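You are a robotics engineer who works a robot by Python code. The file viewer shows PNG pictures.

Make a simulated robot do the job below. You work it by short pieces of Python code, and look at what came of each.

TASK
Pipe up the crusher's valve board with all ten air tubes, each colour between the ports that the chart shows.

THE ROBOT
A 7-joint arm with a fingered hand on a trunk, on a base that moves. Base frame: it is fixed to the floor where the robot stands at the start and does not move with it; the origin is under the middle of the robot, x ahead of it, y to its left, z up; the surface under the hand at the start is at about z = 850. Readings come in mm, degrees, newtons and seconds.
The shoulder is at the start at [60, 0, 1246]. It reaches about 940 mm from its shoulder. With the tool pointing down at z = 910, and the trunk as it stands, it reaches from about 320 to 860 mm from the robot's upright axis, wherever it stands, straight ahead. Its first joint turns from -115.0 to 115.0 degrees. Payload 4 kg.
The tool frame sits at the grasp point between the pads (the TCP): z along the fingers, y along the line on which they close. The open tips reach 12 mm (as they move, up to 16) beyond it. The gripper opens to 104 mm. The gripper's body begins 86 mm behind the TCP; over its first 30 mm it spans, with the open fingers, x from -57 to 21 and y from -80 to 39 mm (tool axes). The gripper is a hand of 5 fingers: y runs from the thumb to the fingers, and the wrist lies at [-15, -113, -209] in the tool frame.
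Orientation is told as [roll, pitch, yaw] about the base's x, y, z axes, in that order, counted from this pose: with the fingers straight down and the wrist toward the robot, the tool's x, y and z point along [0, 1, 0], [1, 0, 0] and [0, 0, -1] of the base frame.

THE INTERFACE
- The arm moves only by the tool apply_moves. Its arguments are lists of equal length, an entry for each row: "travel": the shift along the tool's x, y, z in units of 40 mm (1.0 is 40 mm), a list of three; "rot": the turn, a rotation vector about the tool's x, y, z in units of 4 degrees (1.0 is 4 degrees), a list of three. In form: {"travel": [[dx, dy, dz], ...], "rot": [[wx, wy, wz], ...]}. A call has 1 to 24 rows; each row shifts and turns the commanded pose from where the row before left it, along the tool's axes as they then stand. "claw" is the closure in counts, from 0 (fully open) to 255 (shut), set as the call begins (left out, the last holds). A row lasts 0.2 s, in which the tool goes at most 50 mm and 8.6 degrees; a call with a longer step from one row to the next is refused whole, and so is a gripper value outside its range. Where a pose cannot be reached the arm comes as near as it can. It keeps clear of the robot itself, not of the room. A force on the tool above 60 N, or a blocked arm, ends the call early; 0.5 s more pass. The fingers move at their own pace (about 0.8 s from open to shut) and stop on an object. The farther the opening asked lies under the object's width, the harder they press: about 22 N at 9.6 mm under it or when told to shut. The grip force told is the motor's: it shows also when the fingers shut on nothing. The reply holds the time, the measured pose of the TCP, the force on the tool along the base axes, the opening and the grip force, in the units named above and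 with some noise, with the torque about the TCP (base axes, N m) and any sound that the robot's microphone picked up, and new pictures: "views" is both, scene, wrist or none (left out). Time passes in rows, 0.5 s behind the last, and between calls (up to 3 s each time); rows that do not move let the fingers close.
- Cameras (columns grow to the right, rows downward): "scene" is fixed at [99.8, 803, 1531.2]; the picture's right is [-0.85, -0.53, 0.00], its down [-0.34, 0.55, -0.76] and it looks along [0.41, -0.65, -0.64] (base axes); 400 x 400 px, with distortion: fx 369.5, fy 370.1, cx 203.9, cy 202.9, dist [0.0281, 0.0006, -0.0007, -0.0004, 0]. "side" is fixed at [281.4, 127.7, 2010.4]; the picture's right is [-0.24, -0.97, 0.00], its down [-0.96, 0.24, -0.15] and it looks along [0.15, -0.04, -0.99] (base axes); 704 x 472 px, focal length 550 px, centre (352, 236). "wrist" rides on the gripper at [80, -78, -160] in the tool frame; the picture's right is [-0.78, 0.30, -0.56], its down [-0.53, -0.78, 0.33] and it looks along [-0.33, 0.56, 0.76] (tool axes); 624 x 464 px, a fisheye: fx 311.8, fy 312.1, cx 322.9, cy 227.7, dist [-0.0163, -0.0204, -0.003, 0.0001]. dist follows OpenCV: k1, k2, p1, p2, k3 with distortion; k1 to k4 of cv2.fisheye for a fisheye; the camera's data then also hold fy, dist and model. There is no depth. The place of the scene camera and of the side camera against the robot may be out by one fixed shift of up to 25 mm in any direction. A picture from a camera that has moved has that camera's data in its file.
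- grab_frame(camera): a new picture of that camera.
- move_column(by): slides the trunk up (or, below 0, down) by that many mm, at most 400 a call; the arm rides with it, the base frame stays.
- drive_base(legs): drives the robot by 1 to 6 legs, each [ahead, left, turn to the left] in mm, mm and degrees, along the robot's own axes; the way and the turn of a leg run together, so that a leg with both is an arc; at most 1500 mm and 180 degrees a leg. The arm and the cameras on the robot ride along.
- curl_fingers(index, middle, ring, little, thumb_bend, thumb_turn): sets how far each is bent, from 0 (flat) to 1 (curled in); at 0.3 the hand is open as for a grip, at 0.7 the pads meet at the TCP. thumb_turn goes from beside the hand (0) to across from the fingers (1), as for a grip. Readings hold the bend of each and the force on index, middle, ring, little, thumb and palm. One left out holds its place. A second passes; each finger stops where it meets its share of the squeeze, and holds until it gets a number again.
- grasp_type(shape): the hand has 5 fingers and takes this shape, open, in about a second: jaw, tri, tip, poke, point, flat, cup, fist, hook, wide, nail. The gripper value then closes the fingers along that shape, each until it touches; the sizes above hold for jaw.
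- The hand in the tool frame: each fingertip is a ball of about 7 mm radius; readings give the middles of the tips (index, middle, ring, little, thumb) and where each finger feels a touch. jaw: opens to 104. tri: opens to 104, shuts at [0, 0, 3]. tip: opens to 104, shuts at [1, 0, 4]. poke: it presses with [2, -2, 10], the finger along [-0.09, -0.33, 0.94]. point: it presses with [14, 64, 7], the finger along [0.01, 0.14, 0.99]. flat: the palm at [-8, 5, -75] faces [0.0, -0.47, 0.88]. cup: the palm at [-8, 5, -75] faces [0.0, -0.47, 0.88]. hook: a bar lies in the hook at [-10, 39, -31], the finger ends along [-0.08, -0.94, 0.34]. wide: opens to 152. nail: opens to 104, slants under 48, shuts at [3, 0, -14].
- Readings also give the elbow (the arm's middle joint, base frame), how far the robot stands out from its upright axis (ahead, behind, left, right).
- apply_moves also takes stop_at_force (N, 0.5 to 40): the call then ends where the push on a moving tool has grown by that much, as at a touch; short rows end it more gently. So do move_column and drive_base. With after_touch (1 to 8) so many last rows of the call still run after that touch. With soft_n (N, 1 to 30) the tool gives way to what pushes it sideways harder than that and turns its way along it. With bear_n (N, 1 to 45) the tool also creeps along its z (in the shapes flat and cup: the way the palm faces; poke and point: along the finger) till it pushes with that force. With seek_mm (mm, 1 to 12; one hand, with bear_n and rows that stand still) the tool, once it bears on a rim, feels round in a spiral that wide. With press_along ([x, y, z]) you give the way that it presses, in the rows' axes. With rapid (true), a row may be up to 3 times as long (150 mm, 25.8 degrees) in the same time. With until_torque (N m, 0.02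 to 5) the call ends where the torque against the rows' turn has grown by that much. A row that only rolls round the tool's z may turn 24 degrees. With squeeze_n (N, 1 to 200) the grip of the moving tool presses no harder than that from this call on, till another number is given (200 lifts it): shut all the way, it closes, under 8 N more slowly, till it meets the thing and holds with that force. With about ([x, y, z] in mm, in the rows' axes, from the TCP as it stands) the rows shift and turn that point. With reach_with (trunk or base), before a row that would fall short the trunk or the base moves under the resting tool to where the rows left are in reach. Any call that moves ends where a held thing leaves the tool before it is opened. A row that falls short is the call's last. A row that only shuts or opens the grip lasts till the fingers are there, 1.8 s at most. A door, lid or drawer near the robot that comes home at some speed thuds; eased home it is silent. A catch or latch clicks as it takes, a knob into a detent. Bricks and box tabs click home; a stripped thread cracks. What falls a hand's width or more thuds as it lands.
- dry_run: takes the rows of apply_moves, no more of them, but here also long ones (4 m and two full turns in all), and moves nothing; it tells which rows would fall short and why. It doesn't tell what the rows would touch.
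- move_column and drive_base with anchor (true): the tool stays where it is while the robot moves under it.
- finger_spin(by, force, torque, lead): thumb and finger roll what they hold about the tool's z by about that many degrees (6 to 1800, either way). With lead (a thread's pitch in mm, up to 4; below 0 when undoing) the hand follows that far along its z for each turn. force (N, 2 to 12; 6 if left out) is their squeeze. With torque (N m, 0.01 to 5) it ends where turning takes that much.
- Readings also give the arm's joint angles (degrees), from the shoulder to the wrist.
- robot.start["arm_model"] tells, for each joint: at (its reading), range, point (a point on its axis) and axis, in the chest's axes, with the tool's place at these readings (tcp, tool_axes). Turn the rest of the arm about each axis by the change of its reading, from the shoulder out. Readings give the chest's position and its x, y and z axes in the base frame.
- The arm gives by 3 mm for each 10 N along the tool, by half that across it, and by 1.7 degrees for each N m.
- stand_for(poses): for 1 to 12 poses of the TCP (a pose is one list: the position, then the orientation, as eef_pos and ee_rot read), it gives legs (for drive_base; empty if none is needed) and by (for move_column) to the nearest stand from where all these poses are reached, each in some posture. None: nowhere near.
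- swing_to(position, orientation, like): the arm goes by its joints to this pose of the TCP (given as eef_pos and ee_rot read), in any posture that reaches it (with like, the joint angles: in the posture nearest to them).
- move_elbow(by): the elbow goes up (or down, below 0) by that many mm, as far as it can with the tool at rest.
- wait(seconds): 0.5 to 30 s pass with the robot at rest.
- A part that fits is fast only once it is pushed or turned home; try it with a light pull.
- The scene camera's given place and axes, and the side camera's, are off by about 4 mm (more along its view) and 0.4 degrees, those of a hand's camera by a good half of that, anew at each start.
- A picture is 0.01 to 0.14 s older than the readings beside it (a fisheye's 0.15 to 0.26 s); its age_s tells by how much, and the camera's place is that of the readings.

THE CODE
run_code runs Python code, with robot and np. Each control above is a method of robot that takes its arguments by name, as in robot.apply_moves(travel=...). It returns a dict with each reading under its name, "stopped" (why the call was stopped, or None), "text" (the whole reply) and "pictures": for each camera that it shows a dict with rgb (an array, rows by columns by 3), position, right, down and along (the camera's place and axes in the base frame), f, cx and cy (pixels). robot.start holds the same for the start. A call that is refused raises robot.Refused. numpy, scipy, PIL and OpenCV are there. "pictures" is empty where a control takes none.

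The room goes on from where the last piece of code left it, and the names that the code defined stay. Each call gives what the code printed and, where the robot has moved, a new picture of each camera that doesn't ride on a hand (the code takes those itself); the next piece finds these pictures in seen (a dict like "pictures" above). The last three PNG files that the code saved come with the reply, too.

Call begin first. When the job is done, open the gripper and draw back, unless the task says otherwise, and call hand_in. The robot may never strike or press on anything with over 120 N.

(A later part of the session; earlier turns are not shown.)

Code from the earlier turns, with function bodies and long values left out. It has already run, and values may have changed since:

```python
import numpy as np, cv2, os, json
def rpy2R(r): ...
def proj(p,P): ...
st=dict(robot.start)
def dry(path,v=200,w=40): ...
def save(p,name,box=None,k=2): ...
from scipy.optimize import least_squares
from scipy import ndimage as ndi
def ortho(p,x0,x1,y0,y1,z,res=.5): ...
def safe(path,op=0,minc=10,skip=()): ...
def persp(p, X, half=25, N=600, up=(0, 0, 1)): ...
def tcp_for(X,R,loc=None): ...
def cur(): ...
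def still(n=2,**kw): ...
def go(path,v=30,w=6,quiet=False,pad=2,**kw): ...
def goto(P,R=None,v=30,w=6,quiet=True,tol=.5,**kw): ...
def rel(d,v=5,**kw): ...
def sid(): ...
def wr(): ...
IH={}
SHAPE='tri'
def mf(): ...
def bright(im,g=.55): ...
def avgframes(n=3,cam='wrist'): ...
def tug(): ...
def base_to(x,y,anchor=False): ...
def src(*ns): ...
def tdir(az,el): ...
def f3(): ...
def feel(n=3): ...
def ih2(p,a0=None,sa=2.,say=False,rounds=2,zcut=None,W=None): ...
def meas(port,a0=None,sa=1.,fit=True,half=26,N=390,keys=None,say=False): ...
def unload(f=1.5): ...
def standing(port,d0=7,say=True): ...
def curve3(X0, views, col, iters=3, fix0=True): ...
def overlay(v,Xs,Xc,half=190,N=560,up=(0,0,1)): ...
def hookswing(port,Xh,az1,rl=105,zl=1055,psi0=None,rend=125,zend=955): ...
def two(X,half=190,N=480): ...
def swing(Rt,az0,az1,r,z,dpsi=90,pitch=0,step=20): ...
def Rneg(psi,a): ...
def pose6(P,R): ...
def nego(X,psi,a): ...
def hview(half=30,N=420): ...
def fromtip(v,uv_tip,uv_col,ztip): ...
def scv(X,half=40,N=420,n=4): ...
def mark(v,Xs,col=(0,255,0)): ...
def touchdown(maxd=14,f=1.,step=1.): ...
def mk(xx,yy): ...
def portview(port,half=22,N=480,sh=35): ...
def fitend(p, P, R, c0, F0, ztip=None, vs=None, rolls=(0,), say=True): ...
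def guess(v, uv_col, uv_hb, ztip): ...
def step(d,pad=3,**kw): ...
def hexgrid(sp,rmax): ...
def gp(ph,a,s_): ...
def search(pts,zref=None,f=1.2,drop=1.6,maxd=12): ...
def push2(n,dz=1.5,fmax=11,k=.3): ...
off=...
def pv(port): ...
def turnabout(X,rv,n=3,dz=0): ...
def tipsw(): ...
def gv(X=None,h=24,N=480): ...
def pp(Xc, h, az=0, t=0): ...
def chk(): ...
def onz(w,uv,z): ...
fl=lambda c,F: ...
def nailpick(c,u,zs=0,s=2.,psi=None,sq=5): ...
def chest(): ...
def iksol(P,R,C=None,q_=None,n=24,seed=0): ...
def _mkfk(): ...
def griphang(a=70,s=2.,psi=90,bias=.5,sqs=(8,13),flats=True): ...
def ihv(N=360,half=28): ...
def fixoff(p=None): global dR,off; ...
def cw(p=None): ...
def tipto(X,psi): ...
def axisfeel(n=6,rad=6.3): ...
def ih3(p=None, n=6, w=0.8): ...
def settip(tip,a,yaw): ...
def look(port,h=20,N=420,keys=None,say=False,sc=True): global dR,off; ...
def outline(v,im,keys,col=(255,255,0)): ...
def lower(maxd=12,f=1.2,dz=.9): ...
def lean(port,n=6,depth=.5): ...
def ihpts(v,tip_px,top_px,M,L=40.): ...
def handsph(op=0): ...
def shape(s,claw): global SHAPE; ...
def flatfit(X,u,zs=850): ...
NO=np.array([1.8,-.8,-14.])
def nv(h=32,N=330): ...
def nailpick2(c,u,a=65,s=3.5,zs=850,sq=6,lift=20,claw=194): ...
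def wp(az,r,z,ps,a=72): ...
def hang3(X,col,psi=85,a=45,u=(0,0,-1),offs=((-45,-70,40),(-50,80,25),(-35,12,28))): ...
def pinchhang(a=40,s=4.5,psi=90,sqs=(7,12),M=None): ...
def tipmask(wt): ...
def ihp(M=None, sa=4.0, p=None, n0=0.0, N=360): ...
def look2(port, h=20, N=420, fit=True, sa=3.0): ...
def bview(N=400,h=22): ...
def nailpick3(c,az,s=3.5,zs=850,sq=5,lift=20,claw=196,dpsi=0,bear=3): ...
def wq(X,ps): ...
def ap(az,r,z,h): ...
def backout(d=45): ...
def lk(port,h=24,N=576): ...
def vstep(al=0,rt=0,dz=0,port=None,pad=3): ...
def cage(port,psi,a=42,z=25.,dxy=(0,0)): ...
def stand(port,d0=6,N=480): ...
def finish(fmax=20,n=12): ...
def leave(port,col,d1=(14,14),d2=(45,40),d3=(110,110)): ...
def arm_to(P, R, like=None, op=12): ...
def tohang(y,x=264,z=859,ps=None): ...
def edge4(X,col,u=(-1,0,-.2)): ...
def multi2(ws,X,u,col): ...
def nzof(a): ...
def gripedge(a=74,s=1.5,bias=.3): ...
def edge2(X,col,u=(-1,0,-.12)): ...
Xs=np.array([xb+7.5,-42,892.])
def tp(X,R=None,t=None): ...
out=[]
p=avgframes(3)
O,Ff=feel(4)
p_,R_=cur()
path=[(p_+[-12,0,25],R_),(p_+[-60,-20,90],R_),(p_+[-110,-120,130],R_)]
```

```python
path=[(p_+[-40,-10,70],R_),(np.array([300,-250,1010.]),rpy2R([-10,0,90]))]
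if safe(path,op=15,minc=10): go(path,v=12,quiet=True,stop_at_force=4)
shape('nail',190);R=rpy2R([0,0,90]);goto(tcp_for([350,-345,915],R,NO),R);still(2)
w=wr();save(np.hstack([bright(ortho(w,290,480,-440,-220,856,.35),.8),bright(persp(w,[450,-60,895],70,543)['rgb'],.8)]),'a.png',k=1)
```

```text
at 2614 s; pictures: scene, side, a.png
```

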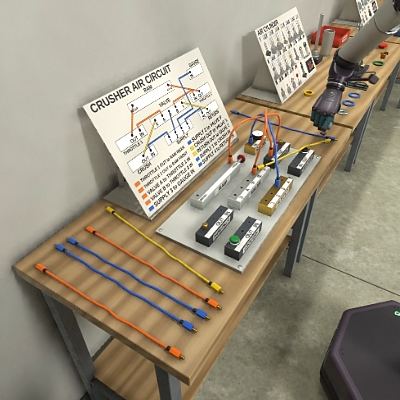

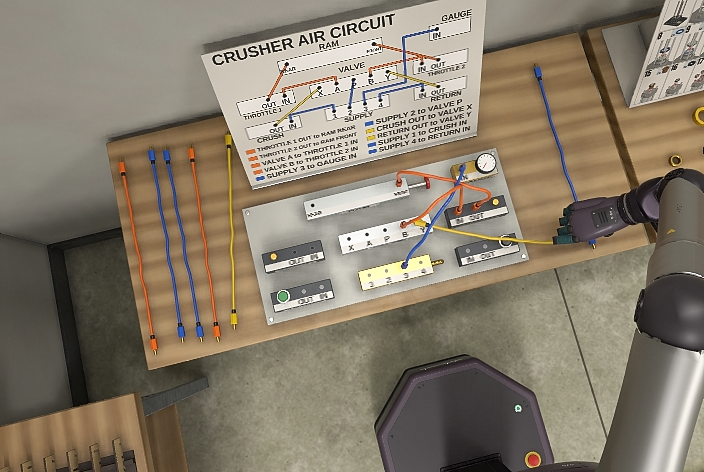

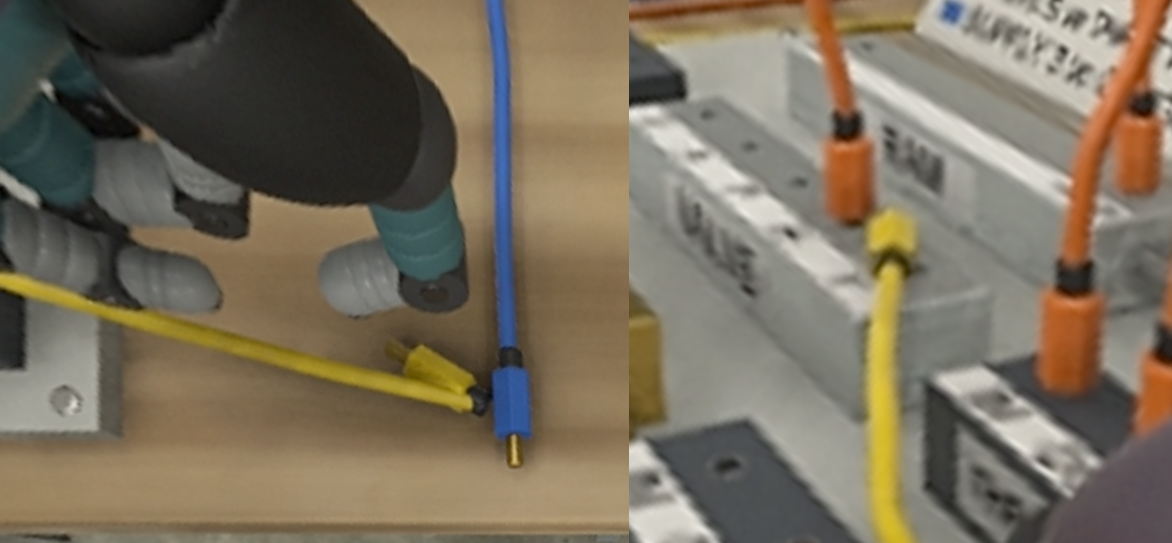

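```python
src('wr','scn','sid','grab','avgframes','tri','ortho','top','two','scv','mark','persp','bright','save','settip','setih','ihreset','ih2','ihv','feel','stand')
save(np.hstack([bright(scv([400,-250,870],220,600)['rgb'],.8)]),'a.png') if False else None
```

```text
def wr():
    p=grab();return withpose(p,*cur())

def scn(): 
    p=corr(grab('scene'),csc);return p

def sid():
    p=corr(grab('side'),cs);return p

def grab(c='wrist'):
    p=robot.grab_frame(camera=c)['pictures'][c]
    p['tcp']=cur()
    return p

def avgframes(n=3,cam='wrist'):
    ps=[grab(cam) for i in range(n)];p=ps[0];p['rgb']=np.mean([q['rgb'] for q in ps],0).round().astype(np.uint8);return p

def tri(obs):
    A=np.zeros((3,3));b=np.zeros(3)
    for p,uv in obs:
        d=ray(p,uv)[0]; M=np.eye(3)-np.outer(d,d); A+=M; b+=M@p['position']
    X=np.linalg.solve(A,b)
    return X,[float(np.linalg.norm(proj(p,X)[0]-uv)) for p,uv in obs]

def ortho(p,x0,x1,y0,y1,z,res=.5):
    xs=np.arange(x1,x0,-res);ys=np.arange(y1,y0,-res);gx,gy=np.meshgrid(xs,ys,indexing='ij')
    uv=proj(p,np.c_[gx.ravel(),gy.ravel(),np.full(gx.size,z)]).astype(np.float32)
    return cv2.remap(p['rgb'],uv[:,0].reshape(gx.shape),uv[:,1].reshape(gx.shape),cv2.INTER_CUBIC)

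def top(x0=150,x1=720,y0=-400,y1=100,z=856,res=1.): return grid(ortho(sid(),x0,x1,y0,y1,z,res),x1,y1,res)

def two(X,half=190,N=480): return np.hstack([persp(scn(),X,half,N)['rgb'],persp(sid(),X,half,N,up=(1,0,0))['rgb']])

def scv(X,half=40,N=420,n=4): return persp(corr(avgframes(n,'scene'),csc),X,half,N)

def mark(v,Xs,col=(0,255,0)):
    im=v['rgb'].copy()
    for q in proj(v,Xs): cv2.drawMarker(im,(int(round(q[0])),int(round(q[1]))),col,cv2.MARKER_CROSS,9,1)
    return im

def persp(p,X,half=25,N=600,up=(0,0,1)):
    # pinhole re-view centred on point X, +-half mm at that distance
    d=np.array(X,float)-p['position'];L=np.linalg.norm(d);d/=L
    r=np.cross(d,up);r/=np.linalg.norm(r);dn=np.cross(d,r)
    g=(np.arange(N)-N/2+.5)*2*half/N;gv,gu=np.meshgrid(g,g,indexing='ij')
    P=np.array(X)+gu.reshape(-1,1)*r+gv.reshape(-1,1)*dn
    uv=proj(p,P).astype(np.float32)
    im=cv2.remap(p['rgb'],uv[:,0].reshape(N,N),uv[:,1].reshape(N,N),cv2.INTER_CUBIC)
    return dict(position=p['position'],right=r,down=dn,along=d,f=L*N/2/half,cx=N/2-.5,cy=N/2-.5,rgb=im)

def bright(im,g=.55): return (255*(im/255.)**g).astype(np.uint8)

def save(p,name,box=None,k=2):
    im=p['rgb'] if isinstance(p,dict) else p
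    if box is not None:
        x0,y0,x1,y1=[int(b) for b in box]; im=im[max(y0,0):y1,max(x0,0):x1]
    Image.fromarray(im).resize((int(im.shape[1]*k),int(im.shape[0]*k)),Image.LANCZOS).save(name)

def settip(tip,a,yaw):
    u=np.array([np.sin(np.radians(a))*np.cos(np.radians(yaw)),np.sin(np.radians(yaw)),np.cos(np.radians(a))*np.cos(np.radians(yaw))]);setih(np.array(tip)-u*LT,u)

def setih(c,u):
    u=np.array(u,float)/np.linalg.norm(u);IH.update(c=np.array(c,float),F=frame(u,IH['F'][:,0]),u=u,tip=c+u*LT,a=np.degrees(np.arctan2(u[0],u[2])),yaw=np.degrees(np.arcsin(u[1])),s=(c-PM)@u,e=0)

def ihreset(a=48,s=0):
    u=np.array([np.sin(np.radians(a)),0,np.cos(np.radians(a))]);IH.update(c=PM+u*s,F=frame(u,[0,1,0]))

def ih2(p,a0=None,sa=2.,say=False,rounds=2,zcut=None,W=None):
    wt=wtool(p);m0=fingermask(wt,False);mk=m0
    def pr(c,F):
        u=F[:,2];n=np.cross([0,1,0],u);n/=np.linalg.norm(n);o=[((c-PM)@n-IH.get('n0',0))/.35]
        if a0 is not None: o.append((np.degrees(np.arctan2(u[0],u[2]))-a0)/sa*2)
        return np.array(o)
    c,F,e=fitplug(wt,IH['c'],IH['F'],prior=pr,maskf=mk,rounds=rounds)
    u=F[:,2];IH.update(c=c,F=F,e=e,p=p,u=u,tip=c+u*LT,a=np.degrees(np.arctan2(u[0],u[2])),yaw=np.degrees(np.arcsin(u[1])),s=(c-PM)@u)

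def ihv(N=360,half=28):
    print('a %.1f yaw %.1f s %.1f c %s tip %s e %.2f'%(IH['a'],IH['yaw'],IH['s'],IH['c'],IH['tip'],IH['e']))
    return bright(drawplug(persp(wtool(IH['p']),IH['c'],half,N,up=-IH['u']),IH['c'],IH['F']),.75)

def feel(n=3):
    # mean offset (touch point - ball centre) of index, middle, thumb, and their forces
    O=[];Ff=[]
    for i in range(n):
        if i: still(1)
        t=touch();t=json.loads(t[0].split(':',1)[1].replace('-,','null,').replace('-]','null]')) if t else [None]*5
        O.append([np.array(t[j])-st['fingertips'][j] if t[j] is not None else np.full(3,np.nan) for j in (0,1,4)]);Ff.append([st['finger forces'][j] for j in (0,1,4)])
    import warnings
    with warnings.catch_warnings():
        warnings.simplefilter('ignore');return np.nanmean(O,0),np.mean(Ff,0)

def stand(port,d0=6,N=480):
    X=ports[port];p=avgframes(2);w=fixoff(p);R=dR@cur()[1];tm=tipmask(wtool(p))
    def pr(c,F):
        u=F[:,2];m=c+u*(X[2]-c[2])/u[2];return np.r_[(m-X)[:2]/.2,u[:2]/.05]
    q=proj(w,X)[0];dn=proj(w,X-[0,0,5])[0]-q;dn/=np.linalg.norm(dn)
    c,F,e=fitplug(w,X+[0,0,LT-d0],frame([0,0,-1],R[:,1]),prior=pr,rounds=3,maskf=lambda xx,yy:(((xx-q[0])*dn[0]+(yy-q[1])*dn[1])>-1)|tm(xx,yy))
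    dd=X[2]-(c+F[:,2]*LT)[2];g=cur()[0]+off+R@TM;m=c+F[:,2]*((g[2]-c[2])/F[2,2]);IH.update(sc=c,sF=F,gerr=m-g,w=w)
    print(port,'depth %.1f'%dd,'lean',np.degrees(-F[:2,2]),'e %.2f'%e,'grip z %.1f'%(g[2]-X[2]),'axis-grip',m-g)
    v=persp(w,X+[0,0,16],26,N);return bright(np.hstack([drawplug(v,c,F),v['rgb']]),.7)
at 2614 s; pictures: none, as the robot has not moved
```

```python
print(st['eef_pos'],st['ee_rot'],SHAPE,st['robot x, y, heading'])
save(bright(two([400,-220,870],230,620),.8),'a.png',k=1)
w=wr();save(np.hstack([bright(persp(w,[346,-378,856],50,620)['rgb'],.8),bright(w['rgb'],.8)[:,:,:][np.r_[0:464,[463]*156]]]),'b.png',k=1)
```

```text
[351.2, -343.7, 901.2] [-0.1, -0.1, 90.0] nail [-162.1, -107.7, -0.0]
at 2614 s; pictures: a.png, b.png
```

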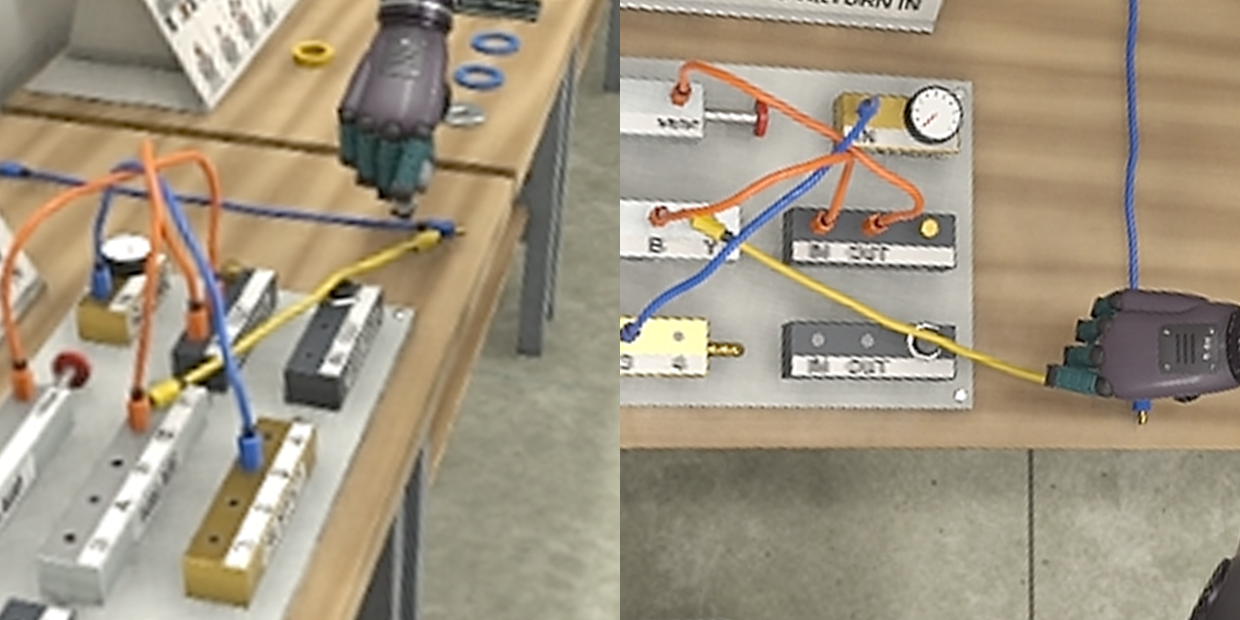

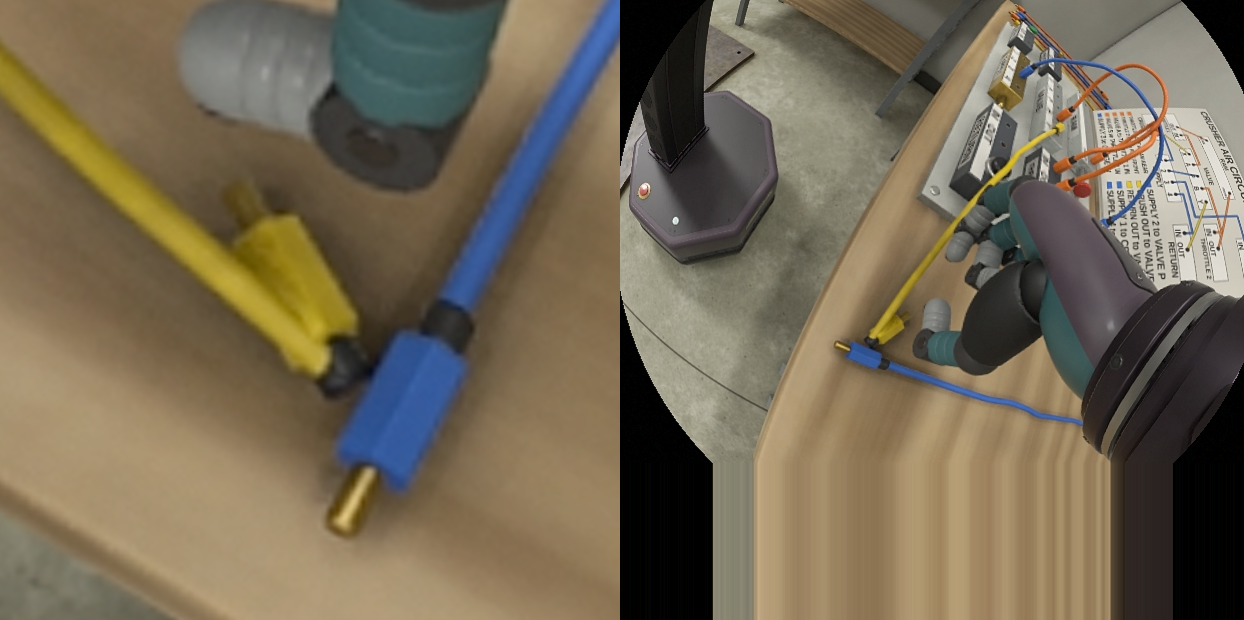

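```python
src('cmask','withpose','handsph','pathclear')
def tubefit(ws,X0,u0,col,half=18,W=14):
    X0=np.array(X0,float);u0=np.array(u0,float)/np.linalg.norm(u0);e1=np.cross(u0,[0,0,1.]);e1/=np.linalg.norm(e1);e2=np.cross(e1,u0);obs=[]
    for w in ws:
        for s in np.linspace(-half,half,9):
            X=X0+u0*s;d=X-w['position'];n=np.cross(d,u0);n/=np.linalg.norm(n);t=np.arange(-W,W,.2);uv=proj(w,X+t[:,None]*n).astype(np.float32)
            px=cv2.remap(w['rgb'],uv[None,:,0],uv[None,:,1],cv2.INTER_LINEAR)[0].astype(float)+1
            v={'y':1-px[:,2]/px[:,1],'b':1-px[:,0]/px[:,2],'o':1-px[:,1]/px[:,0]}[col];v=ndi.gaussian_filter1d(v,2);th=(np.percentile(v,20)+v.max())/2
            lab,k=ndi.label(v>th);i=lab==lab[v.argmax()]
            if 3.5<i.sum()*.2<9 and not i[0] and not i[-1]: obs.append((w['position'],X+n*t[i].mean(),i.sum()*.2))
    def f(x):
        A_=X0+x[0]*e1+x[1]*e2;u=u0+x[2]*e1+x[3]*e2;o=[]
        for C,Q,_ in obs: n=np.cross(Q-C,u);o.append((A_-C)@n/np.linalg.norm(n))
        return np.r_[o,x[:2]/30,x[2:]/1.]
    s=least_squares(f,np.zeros(4),loss='soft_l1',f_scale=.4);x=s.x;u=u0+x[2]*e1+x[3]*e2;u/=np.linalg.norm(u);A_=X0+x[0]*e1+x[1]*e2
    print('tube',A_,'az %.1f el %.1f'%(np.degrees(np.arctan2(u[1],u[0])),np.degrees(np.arcsin(u[2]))),'n',len(obs),'rms %.2f'%np.sqrt(np.mean(s.fun[:-4]**2)),'dia %.1f'%np.median([o[2] for o in obs]));return A_,u
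w0=wr()
R=rpy2R([0,0,-10])
for P,R_ in (([352,-330,925],R),([450,-350,925],R),([400,-260,1180],rpy2R([0,0,-40])),([560,-310,1100],rpy2R([0,0,-85])),([355,-335,845],rpy2R([0,0,-85]))):
    print(dry([(np.array(P,float),R_)])[:200])
```

```text
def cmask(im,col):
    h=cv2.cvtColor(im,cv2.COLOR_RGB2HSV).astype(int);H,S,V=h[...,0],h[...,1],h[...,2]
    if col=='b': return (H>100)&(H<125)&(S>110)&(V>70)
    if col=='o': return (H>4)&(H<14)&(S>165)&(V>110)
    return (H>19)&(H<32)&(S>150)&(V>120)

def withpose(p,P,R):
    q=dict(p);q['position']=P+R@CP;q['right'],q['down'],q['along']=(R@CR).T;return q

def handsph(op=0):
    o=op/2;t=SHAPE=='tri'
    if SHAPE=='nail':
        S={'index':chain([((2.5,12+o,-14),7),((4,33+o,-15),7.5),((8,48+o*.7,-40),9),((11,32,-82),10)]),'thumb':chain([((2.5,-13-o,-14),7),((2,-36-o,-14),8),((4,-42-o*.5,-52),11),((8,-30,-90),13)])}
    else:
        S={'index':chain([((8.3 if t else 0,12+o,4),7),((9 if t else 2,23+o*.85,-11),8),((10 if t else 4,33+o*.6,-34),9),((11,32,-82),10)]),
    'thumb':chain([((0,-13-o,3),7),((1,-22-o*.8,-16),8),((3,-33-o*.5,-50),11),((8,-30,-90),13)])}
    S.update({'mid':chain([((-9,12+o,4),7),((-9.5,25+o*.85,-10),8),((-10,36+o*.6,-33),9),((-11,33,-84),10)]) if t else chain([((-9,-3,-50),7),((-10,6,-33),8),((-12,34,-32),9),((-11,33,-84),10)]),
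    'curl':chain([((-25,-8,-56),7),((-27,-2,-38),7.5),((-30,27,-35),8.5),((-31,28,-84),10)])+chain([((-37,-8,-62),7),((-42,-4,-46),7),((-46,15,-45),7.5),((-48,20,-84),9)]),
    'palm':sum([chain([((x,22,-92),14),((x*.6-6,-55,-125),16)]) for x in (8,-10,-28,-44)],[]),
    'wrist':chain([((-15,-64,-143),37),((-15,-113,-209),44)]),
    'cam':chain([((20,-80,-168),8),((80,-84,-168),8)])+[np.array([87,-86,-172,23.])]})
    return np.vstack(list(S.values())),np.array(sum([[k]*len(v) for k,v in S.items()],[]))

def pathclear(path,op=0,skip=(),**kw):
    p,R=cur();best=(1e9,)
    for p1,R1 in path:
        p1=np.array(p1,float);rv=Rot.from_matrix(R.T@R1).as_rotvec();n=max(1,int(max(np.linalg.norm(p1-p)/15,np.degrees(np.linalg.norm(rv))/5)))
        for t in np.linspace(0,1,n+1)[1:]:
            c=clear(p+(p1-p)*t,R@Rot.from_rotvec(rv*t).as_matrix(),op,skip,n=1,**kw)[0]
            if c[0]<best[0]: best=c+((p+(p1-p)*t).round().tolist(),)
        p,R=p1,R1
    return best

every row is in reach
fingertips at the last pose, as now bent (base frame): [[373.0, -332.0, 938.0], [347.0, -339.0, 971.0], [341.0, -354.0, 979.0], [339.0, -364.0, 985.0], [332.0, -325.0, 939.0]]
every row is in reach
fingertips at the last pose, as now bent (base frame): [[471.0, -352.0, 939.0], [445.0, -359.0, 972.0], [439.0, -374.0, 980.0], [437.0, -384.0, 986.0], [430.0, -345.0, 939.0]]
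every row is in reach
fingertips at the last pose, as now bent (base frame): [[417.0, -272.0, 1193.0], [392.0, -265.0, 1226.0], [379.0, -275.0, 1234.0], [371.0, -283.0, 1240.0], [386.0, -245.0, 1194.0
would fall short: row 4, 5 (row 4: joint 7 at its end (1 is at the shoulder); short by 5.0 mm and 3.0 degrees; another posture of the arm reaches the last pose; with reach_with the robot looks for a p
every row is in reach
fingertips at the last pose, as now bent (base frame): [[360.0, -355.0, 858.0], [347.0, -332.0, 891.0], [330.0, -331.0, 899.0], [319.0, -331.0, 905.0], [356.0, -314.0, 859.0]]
at 2614 s; pictures: scene, side
```

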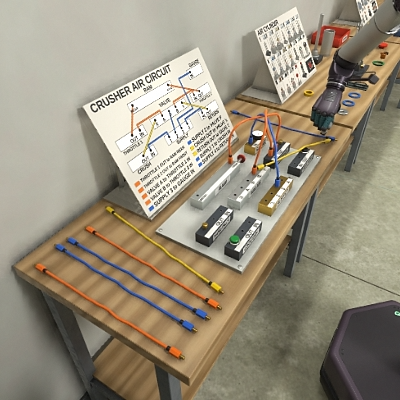

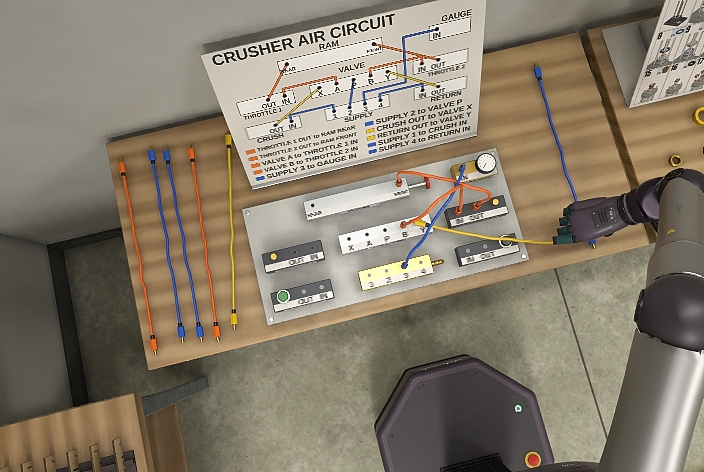

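```python
ws=[w0];R9=rpy2R([0,0,90]);R=rpy2R([0,0,-10])
poses=[(np.array([490,-370,915.]),R9),(np.array([400,-380,915.]),rpy2R([0,0,40])),(np.array([352,-345,905.]),R)]
if safe(poses,op=12,minc=8):
    for P,R_ in poses: goto(P,R_,v=30,w=8);still(2);ws.append(wr())
    A_,ut=tubefit(ws,[350,-332,872],tdir(80,12),'y',W=20);A_,ut=tubefit(ws,A_,ut,'y')
    save(np.hstack([bright(mark(persp(w,A_,70,330),[A_-ut*20,A_,A_+ut*20],(255,0,0)),.8) for w in ws]),'a.png',k=1)
print(st['joint angles'])
```

```text
NOT OK (58.6, 'thumb', 'table', [367.0, -347.0, 903.0]) would fall short: row 1 (row 1: joint 4 at its end (1 is at the shoulder); short by 24.0 mm and 0.0 degrees; another posture of the arm reaches the last pose; with reach_with the robot looks for a place from which the rows are in reach)
fingertips at the last pose, as now bent (base frame): [[373.0, -347.0, 918.0], [347.0, -354.0, 951.0], [341.0, -369.0, 959.0], [339.0, -379.0, 965.0], [332.0, -340.0, 919.0]]
[24.7, 72.9, -22.4, 63.6, -128.7, -79.9, 28.1]
at 2614 s; pictures: scene, side
```

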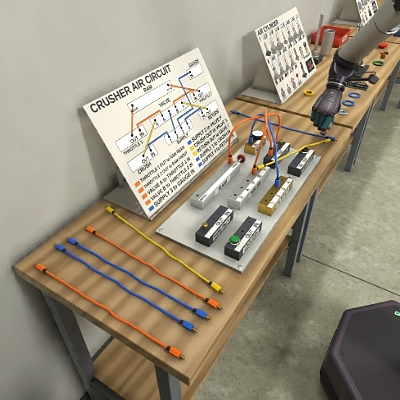

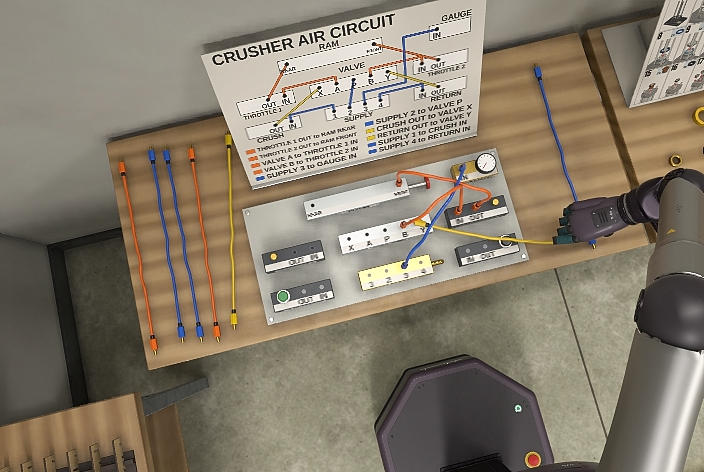

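```python
ws=[w0]
poses=[(np.array([440,-360,915.]),R9),(np.array([430,-400,915.]),rpy2R([0,0,20])),(np.array([352,-345,905.]),R)]
if safe(poses,op=12,minc=8):
    for P,R_ in poses: goto(P,R_,v=30,w=8);still(2);ws.append(wr())
    A_,ut=tubefit(ws,[350,-332,872],tdir(80,12),'y',W=20);A_,ut=tubefit(ws,A_,ut,'y')
    save(np.hstack([bright(mark(persp(w,A_,70,330),[A_-ut*20,A_,A_+ut*20],(255,0,0)),.8) for w in ws]),'a.png',k=1)
print(st['joint angles'])
```

```text
tube [ 345.6 -332.2  876.5] az 80.7 el 19.8 n 36 rms 0.28 dia 6.4
tube [ 345.6 -332.1  876.4] az 80.5 el 19.7 n 35 rms 0.29 dia 6.2
[21.2, 56.4, -15.6, 105.0, -52.0, -28.5, 40.3]
at 2623 s; pictures: scene, side, a.png
```

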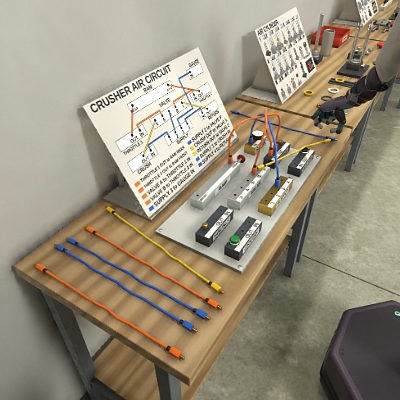

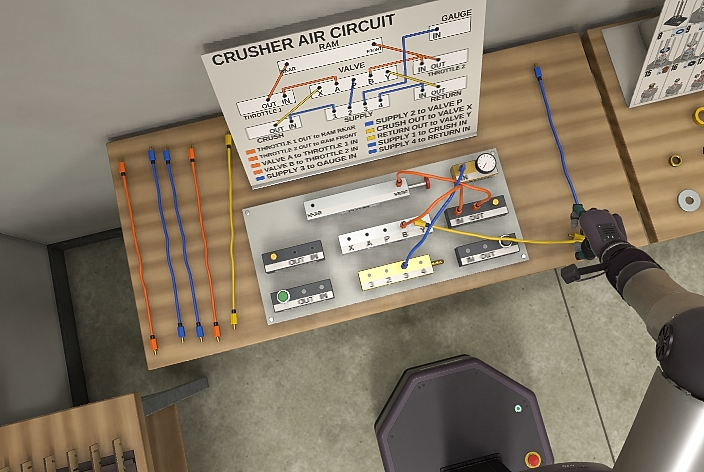

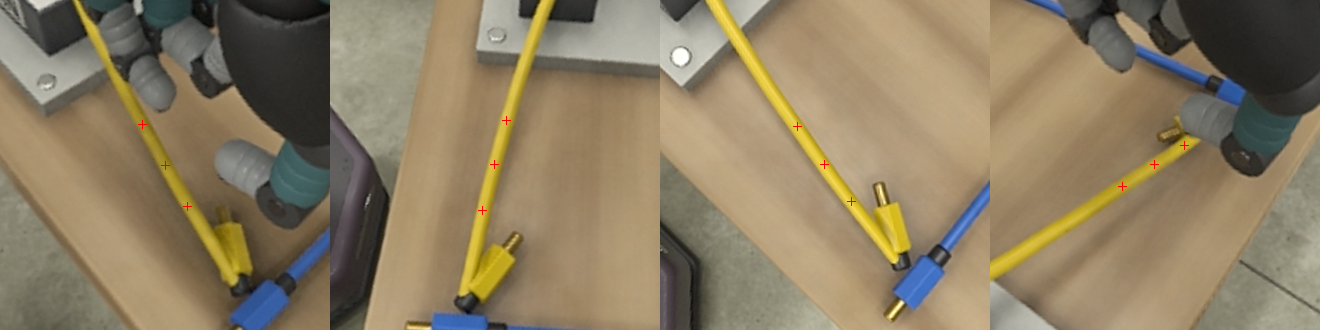

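```python
base_to(-30,-130,anchor=True)
Q=A_-ut*12;R=rpy2R([0,0,-9.5]);Pq=tcp_for(Q,R,NO)
lay=[(np.array([380,-345,950.]),R),(np.array([400,-290,1090.]),rpy2R([0,0,-20])),(np.array([420,-270,1190.]),rpy2R([0,0,-40])),(np.array([470,-310,1230.]),rpy2R([0,0,-70])),(np.array([600,-310,1200.]),rpy2R([0,0,-85])),(np.array([540,-315,1050.]),rpy2R([0,0,-85])),(np.array([430,-325,920.]),rpy2R([0,0,-85])),(np.array([345,-335,845.]),rpy2R([0,0,-85]))]
print(dry([(Pq,R)]+lay)[:400]);print(st['joint angles'],chest()[0])
```

```text
base [-26.9, -134.5, 0.3] [354.1, -346.1, 904.3]
every row is in reach
fingertips at the last pose, as now bent (base frame): [[348.0, -356.0, 858.0], [335.0, -333.0, 892.0], [319.0, -331.0, 899.0], [308.0, -331.0, 905.0], [345.0, -315.0, 860.0]]
[23.8, 54.0, -22.2, 125.7, -45.0, -45.6, 24.1] [ -26.6 -133.6 1240.9]
at 2628 s; pictures: scene, side
```

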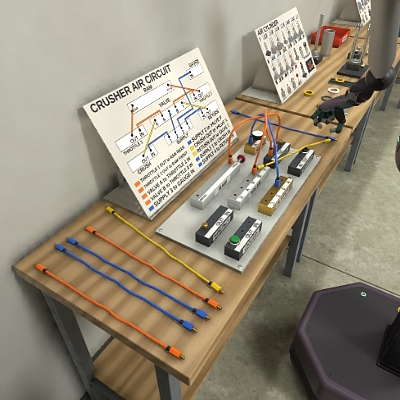

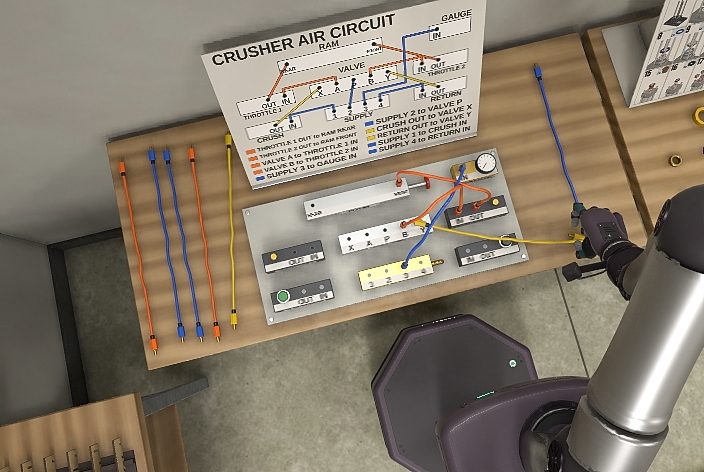

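```python
goto(Pq+[0,0,25],R,v=10,claw=200);still(1);w1=wr();A2,u2=tubefit(ws[1:3]+[w1],A_,ut,'y')
Q=A2-u2*12;Pq=tcp_for(Q,R,NO);goto(Pq,R,v=5,tol=.4);still(2);ims=[nv()]
still(8,claw=255,squeeze_n=4);f3();O,Ff=feel();print('feel',O[[0,2]].round(1).tolist(),Ff,st['fingertips'][0],st['fingertips'][4]);ims.append(nv())
save(np.hstack(ims),'a.png',k=1.5)
```

```text
tube [ 345.5 -331.9  875.7] az 80.5 el 19.6 n 25 rms 0.26 dia 6.2
bend [0.76, 0.98, 0.5] ff [0.1, 0.0, 0.0] tips [[3.9, 5.3, -12.8], [-9.4, -2.5, -54.6], [2.8, -12.0, -14.9]] [] F [-0.5, 0.4, -0.8]
feel [[nan, nan, nan], [nan, nan, nan]] [0. 0. 0.] [3.9, 5.3, -12.8] [2.8, -12.0, -14.9]
at 2635 s; pictures: scene, side, a.png
```

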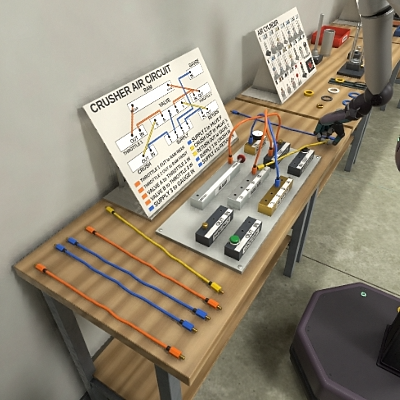

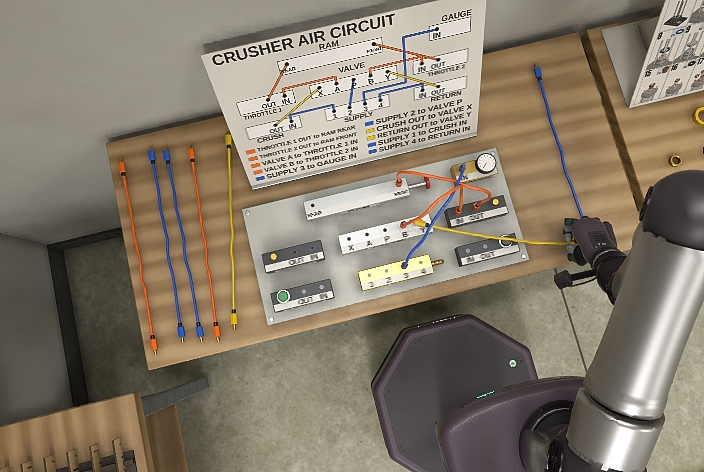

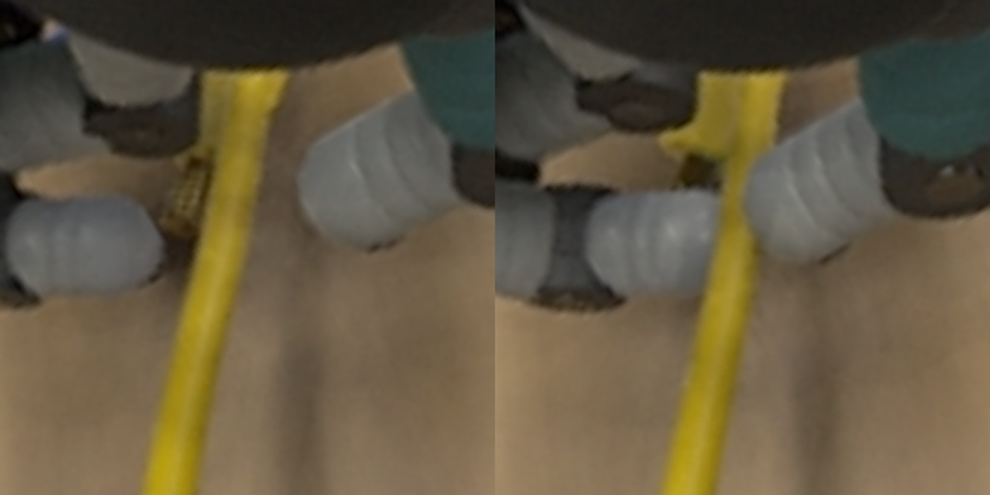

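```python
still(5,claw=255,squeeze_n=4);f3();O,Ff=feel();print('feel',O[[0,2]].round(1).tolist(),Ff,st['fingertips'][0],st['fingertips'][4]);print(st['text'][:1500])
save(np.hstack([nv(),bright(scv(Q,40,330)['rgb'],.8)]),'a.png',k=1.5)
```

```text
bend [0.76, 0.98, 0.5] ff [0.0, 0.0, 0.0] tips [[3.9, 5.3, -12.8], [-9.4, -2.5, -54.6], [2.8, -12.0, -14.9]] [] F [-0.5, 1.1, 0.7]
feel [[nan, nan, nan], [nan, nan, nan]] [0. 0. 0.] [3.9, 5.3, -12.8] [2.8, -12.0, -14.9]
clock: 2637.0
eef_pos: [344.3, -345.6, 856.8]
ee_rot: [0.0, 0.2, -9.6]
contact_force: [0.4, -0.6, 0.0]
mean force: [-0.06, 0.15, 0.18]
wrist_torque: [0.0, -0.01, 0.05]
gripper_width: 0.5
gripper_force: 4.0
shape: nail
bend: [0.76, 0.98, 1.0, 1.0, 0.5, 1.0]
finger forces: [0.0, 0.0, 0.1, 0.1, 0.0, 0.0]
fingertips: [[3.9, 5.3, -12.8], [-9.4, -2.5, -54.6], [-24.0, -5.3, -62.8], [-35.9, -5.7, -67.7], [2.8, -12.0, -14.9]]
joint angles: [25.0, 63.4, -21.1, 122.8, -40.0, -50.9, 19.3]
elbow: [316.7, -268.5, 1397.8]
joints allow a turn about the tool's z of: [80.0, -310.0]
trunk travel left (down, up): [-821.0, 169.0]
robot x, y, heading: [-26.9, -134.5, 0.3]
stands out: [424.0, 276.0, 276.0, 278.0]
chest position: [-26.5, -133.7, 1240.9]
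chest axes: [[1.0, 0.0016, -0.0013], [-0.0016, 1.0, 0.0002], [0.0013, -0.0002, 1.0]]
at 2637 s; pictures: scene, side, a.png
```

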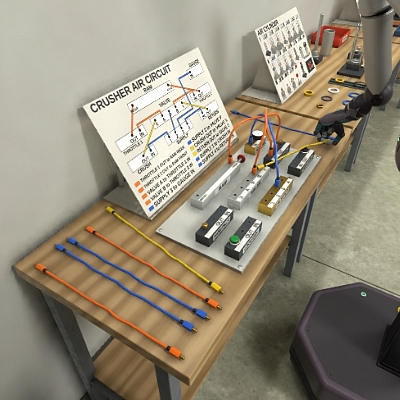

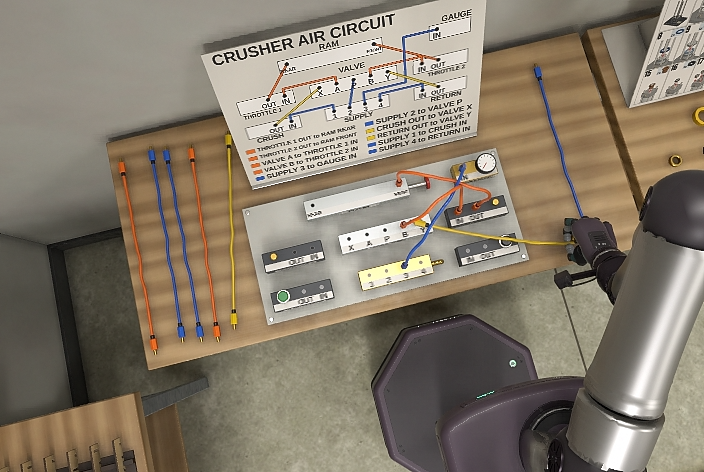

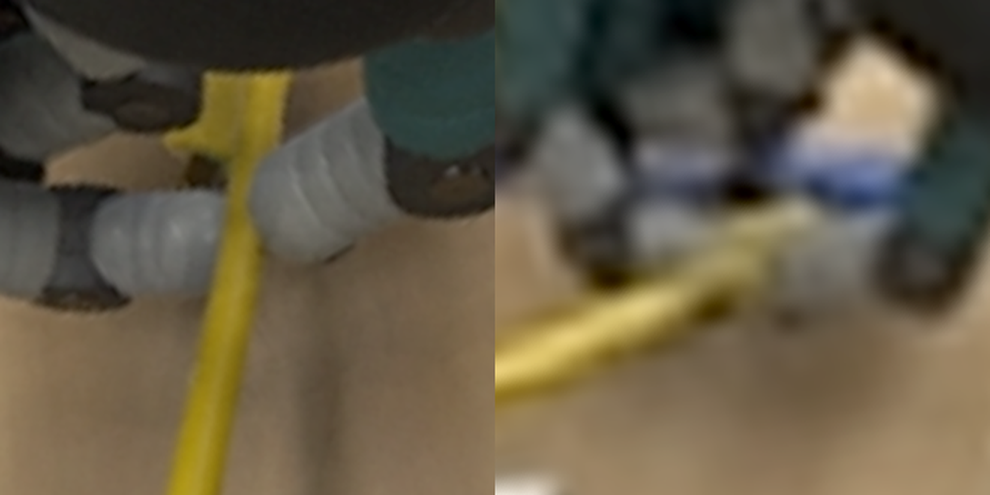

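```python
rel([4,6,25],v=6,quiet=True);ims=[nv(50)];rel([6,6,25],v=6,quiet=True);still(3);ims.append(nv(50));p_=cur()[0]
ims.append(bright(scv(p_+[0,-20,0],70,330)['rgb'],.8));ims.append(bright(persp(wr(),p_+[0,-30,-10],70,330)['rgb'],.8));save(np.hstack(ims),'a.png',k=1);f3()
```

```text
bend [0.76, 0.98, 0.5] ff [0.0, 0.1, 0.0] tips [[3.9, 5.3, -12.8], [-9.4, -2.5, -54.6], [2.8, -12.0, -14.9]] [] F [-0.2, 0.4, 0.2]
at 2642 s; pictures: scene, side, a.png
```

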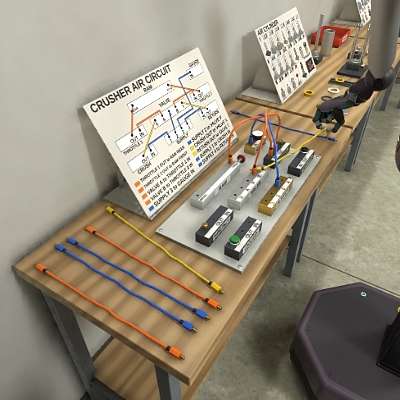

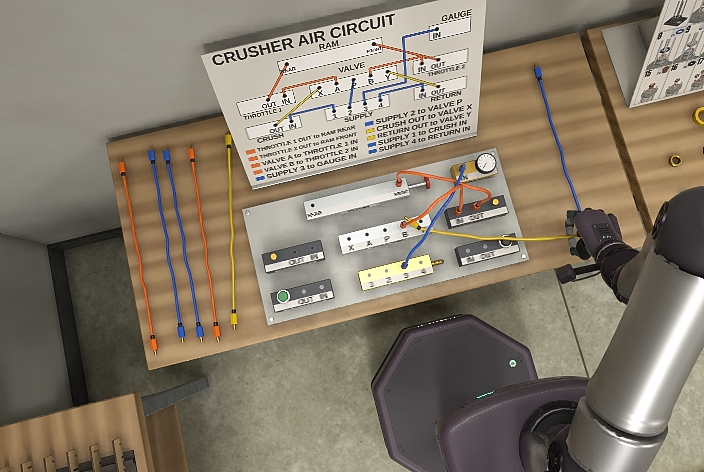

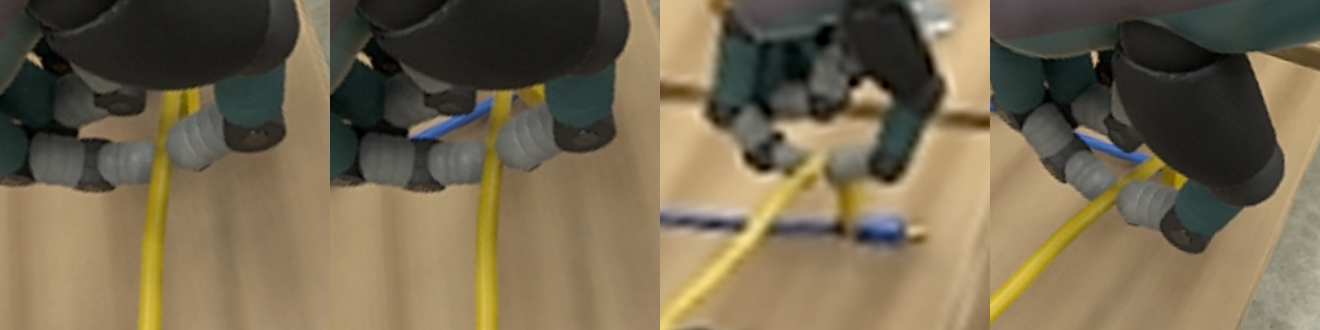

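```python
rel([5,-70,0],v=5,quiet=True);still(3);p_=cur()[0];print(p_)
ims=[nv(60,400),bright(scv(p_+[0,-20,0],70,400)['rgb'],.8),bright(persp(sid(),[400,-250,880],220,400,up=(1,0,0))['rgb'],.8)];save(np.hstack(ims),'a.png',k=1.1)
```

```text
[ 358.6 -402.6  907.5]
at 2649 s; pictures: scene, side, a.png
```

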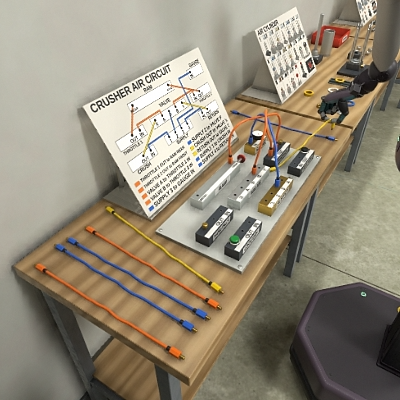

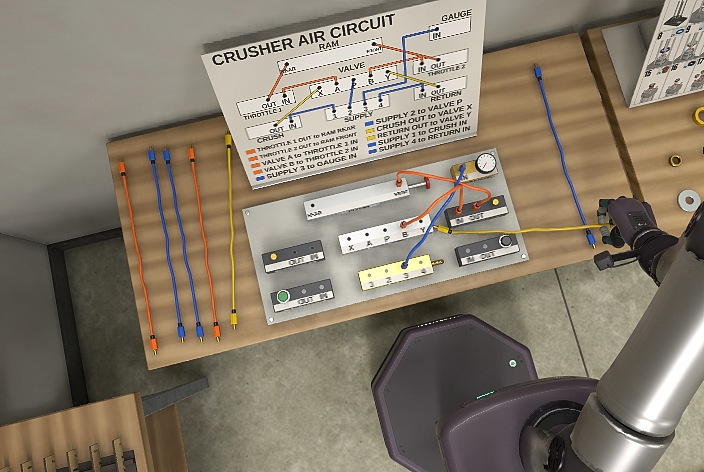

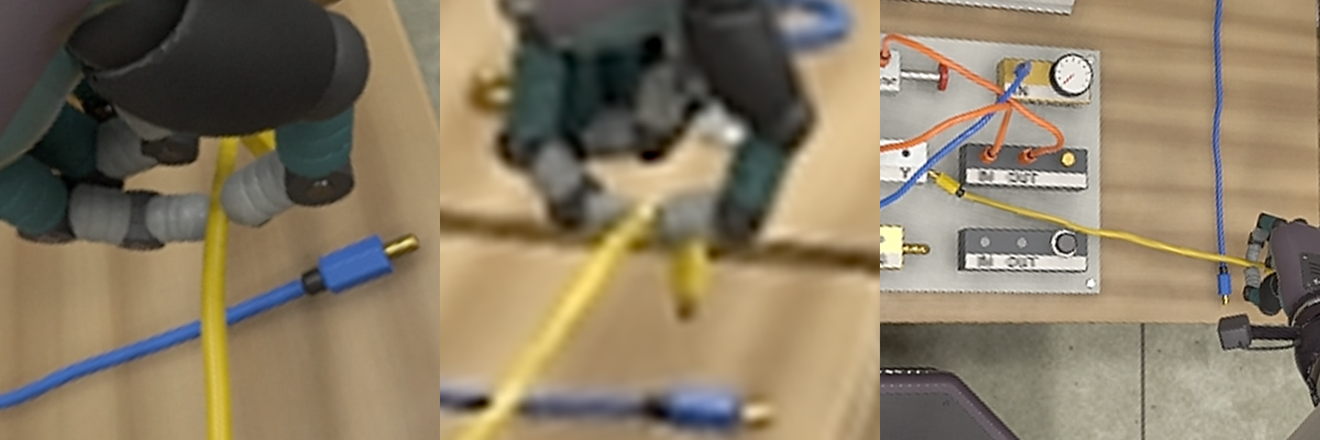

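```python
p_,R_=cur();go([(p_+[0,-4,-20],R_),(p_+[12,-4,-30],R_),(p_+[30,-4,-42],R_),(p_+[52,-4,-53],R_)],v=5,quiet=True,stop_at_force=3);ims=[nv(60,400)]
still(5,claw=165);rel([0,0,50],v=10,quiet=True)
poses=[(np.array([380,-440,905.]),rpy2R([0,0,90]))]
if safe(poses,op=20): goto(*poses[0],v=25,w=8);still(2)
w=wr();ims+=[bright(persp(w,[380,-445,856],70,400)['rgb'],.8),bright(persp(sid(),[400,-250,880],220,400,up=(1,0,0))['rgb'],.8)];save(np.hstack(ims),'a.png',k=1.1);print(st['joint angles'])
```

```text
[33.3, 70.9, -27.5, 71.4, -130.9, -81.9, 13.8]
at 2660 s; pictures: scene, side, a.png
```

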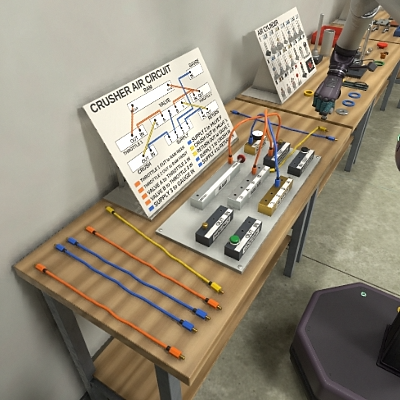

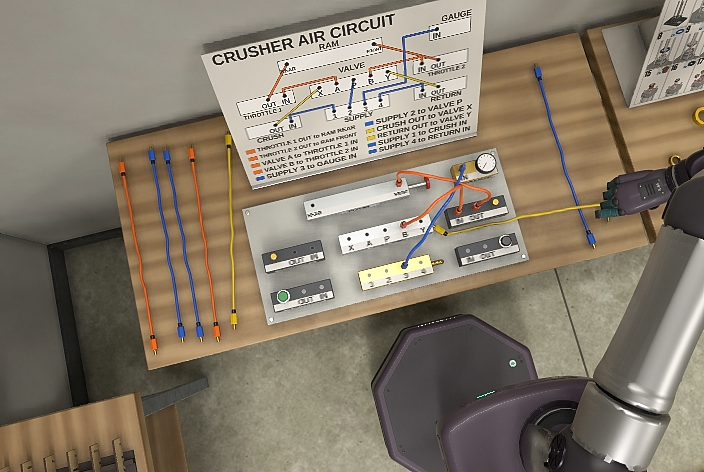

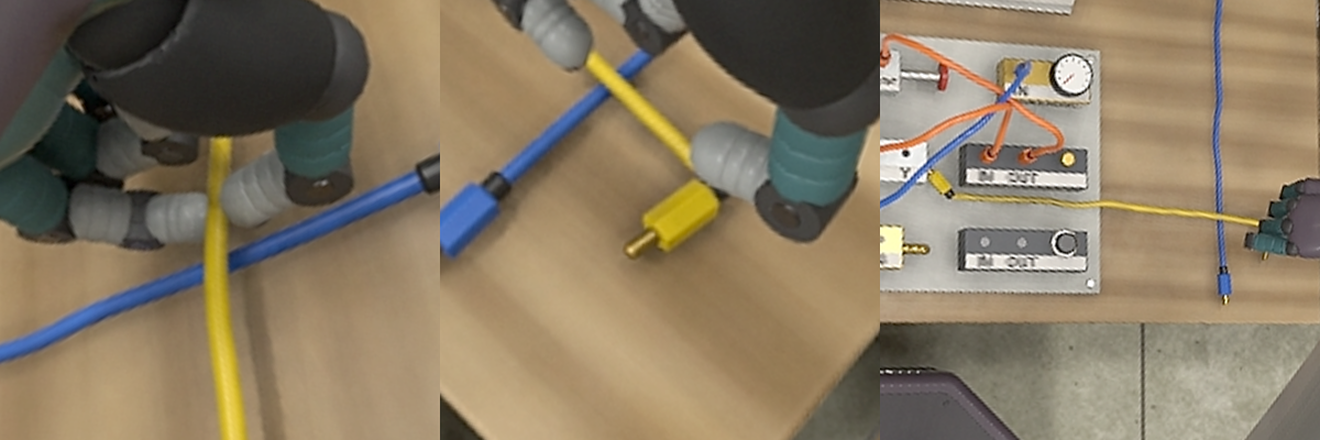

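```python
c,F,im=flatfit([382,-443],tdir(172,0));az=np.degrees(np.arctan2(F[1,2],F[0,2]))%360
ims=nailpick3(c,az,s=1.)
save(np.hstack([cv2.resize(im,(330,330))]+(ims or [])),'a.png',k=1)
```

```text
flat [ 386.4 -445.5  856.2] az 172.7 e 0.33
[(-1.0, 'thumb', 'table'), (0.0, 'index', 'table'), (16.0, 'mid', 'table'), (19.5, 'curl', 'table'), (39.0, 'thumb', 'rail')]
tips z 7.0 [0.9, 0.0, 0.0, 0.0, 1.1, 0.0]
bend [0.74, 0.99, 0.5] ff [5.3, 0.0, 4.9] tips [[2.8, 11.2, -14.8], [-9.5, -3.3, -58.2], [2.5, -12.9, -16.1]] ['touch: [[4.5, 9.0, -11.7], -, -, -, [2.5, -8.0, -13.2]]'] F [-0.2, -0.1, 2.0]
z 7.0
feel [[0.3, -4.8, 1.9], [-0.2, 5.0, 3.1]] [3.4 0.  3.3]
at 2672 s; pictures: scene, side, a.png
```

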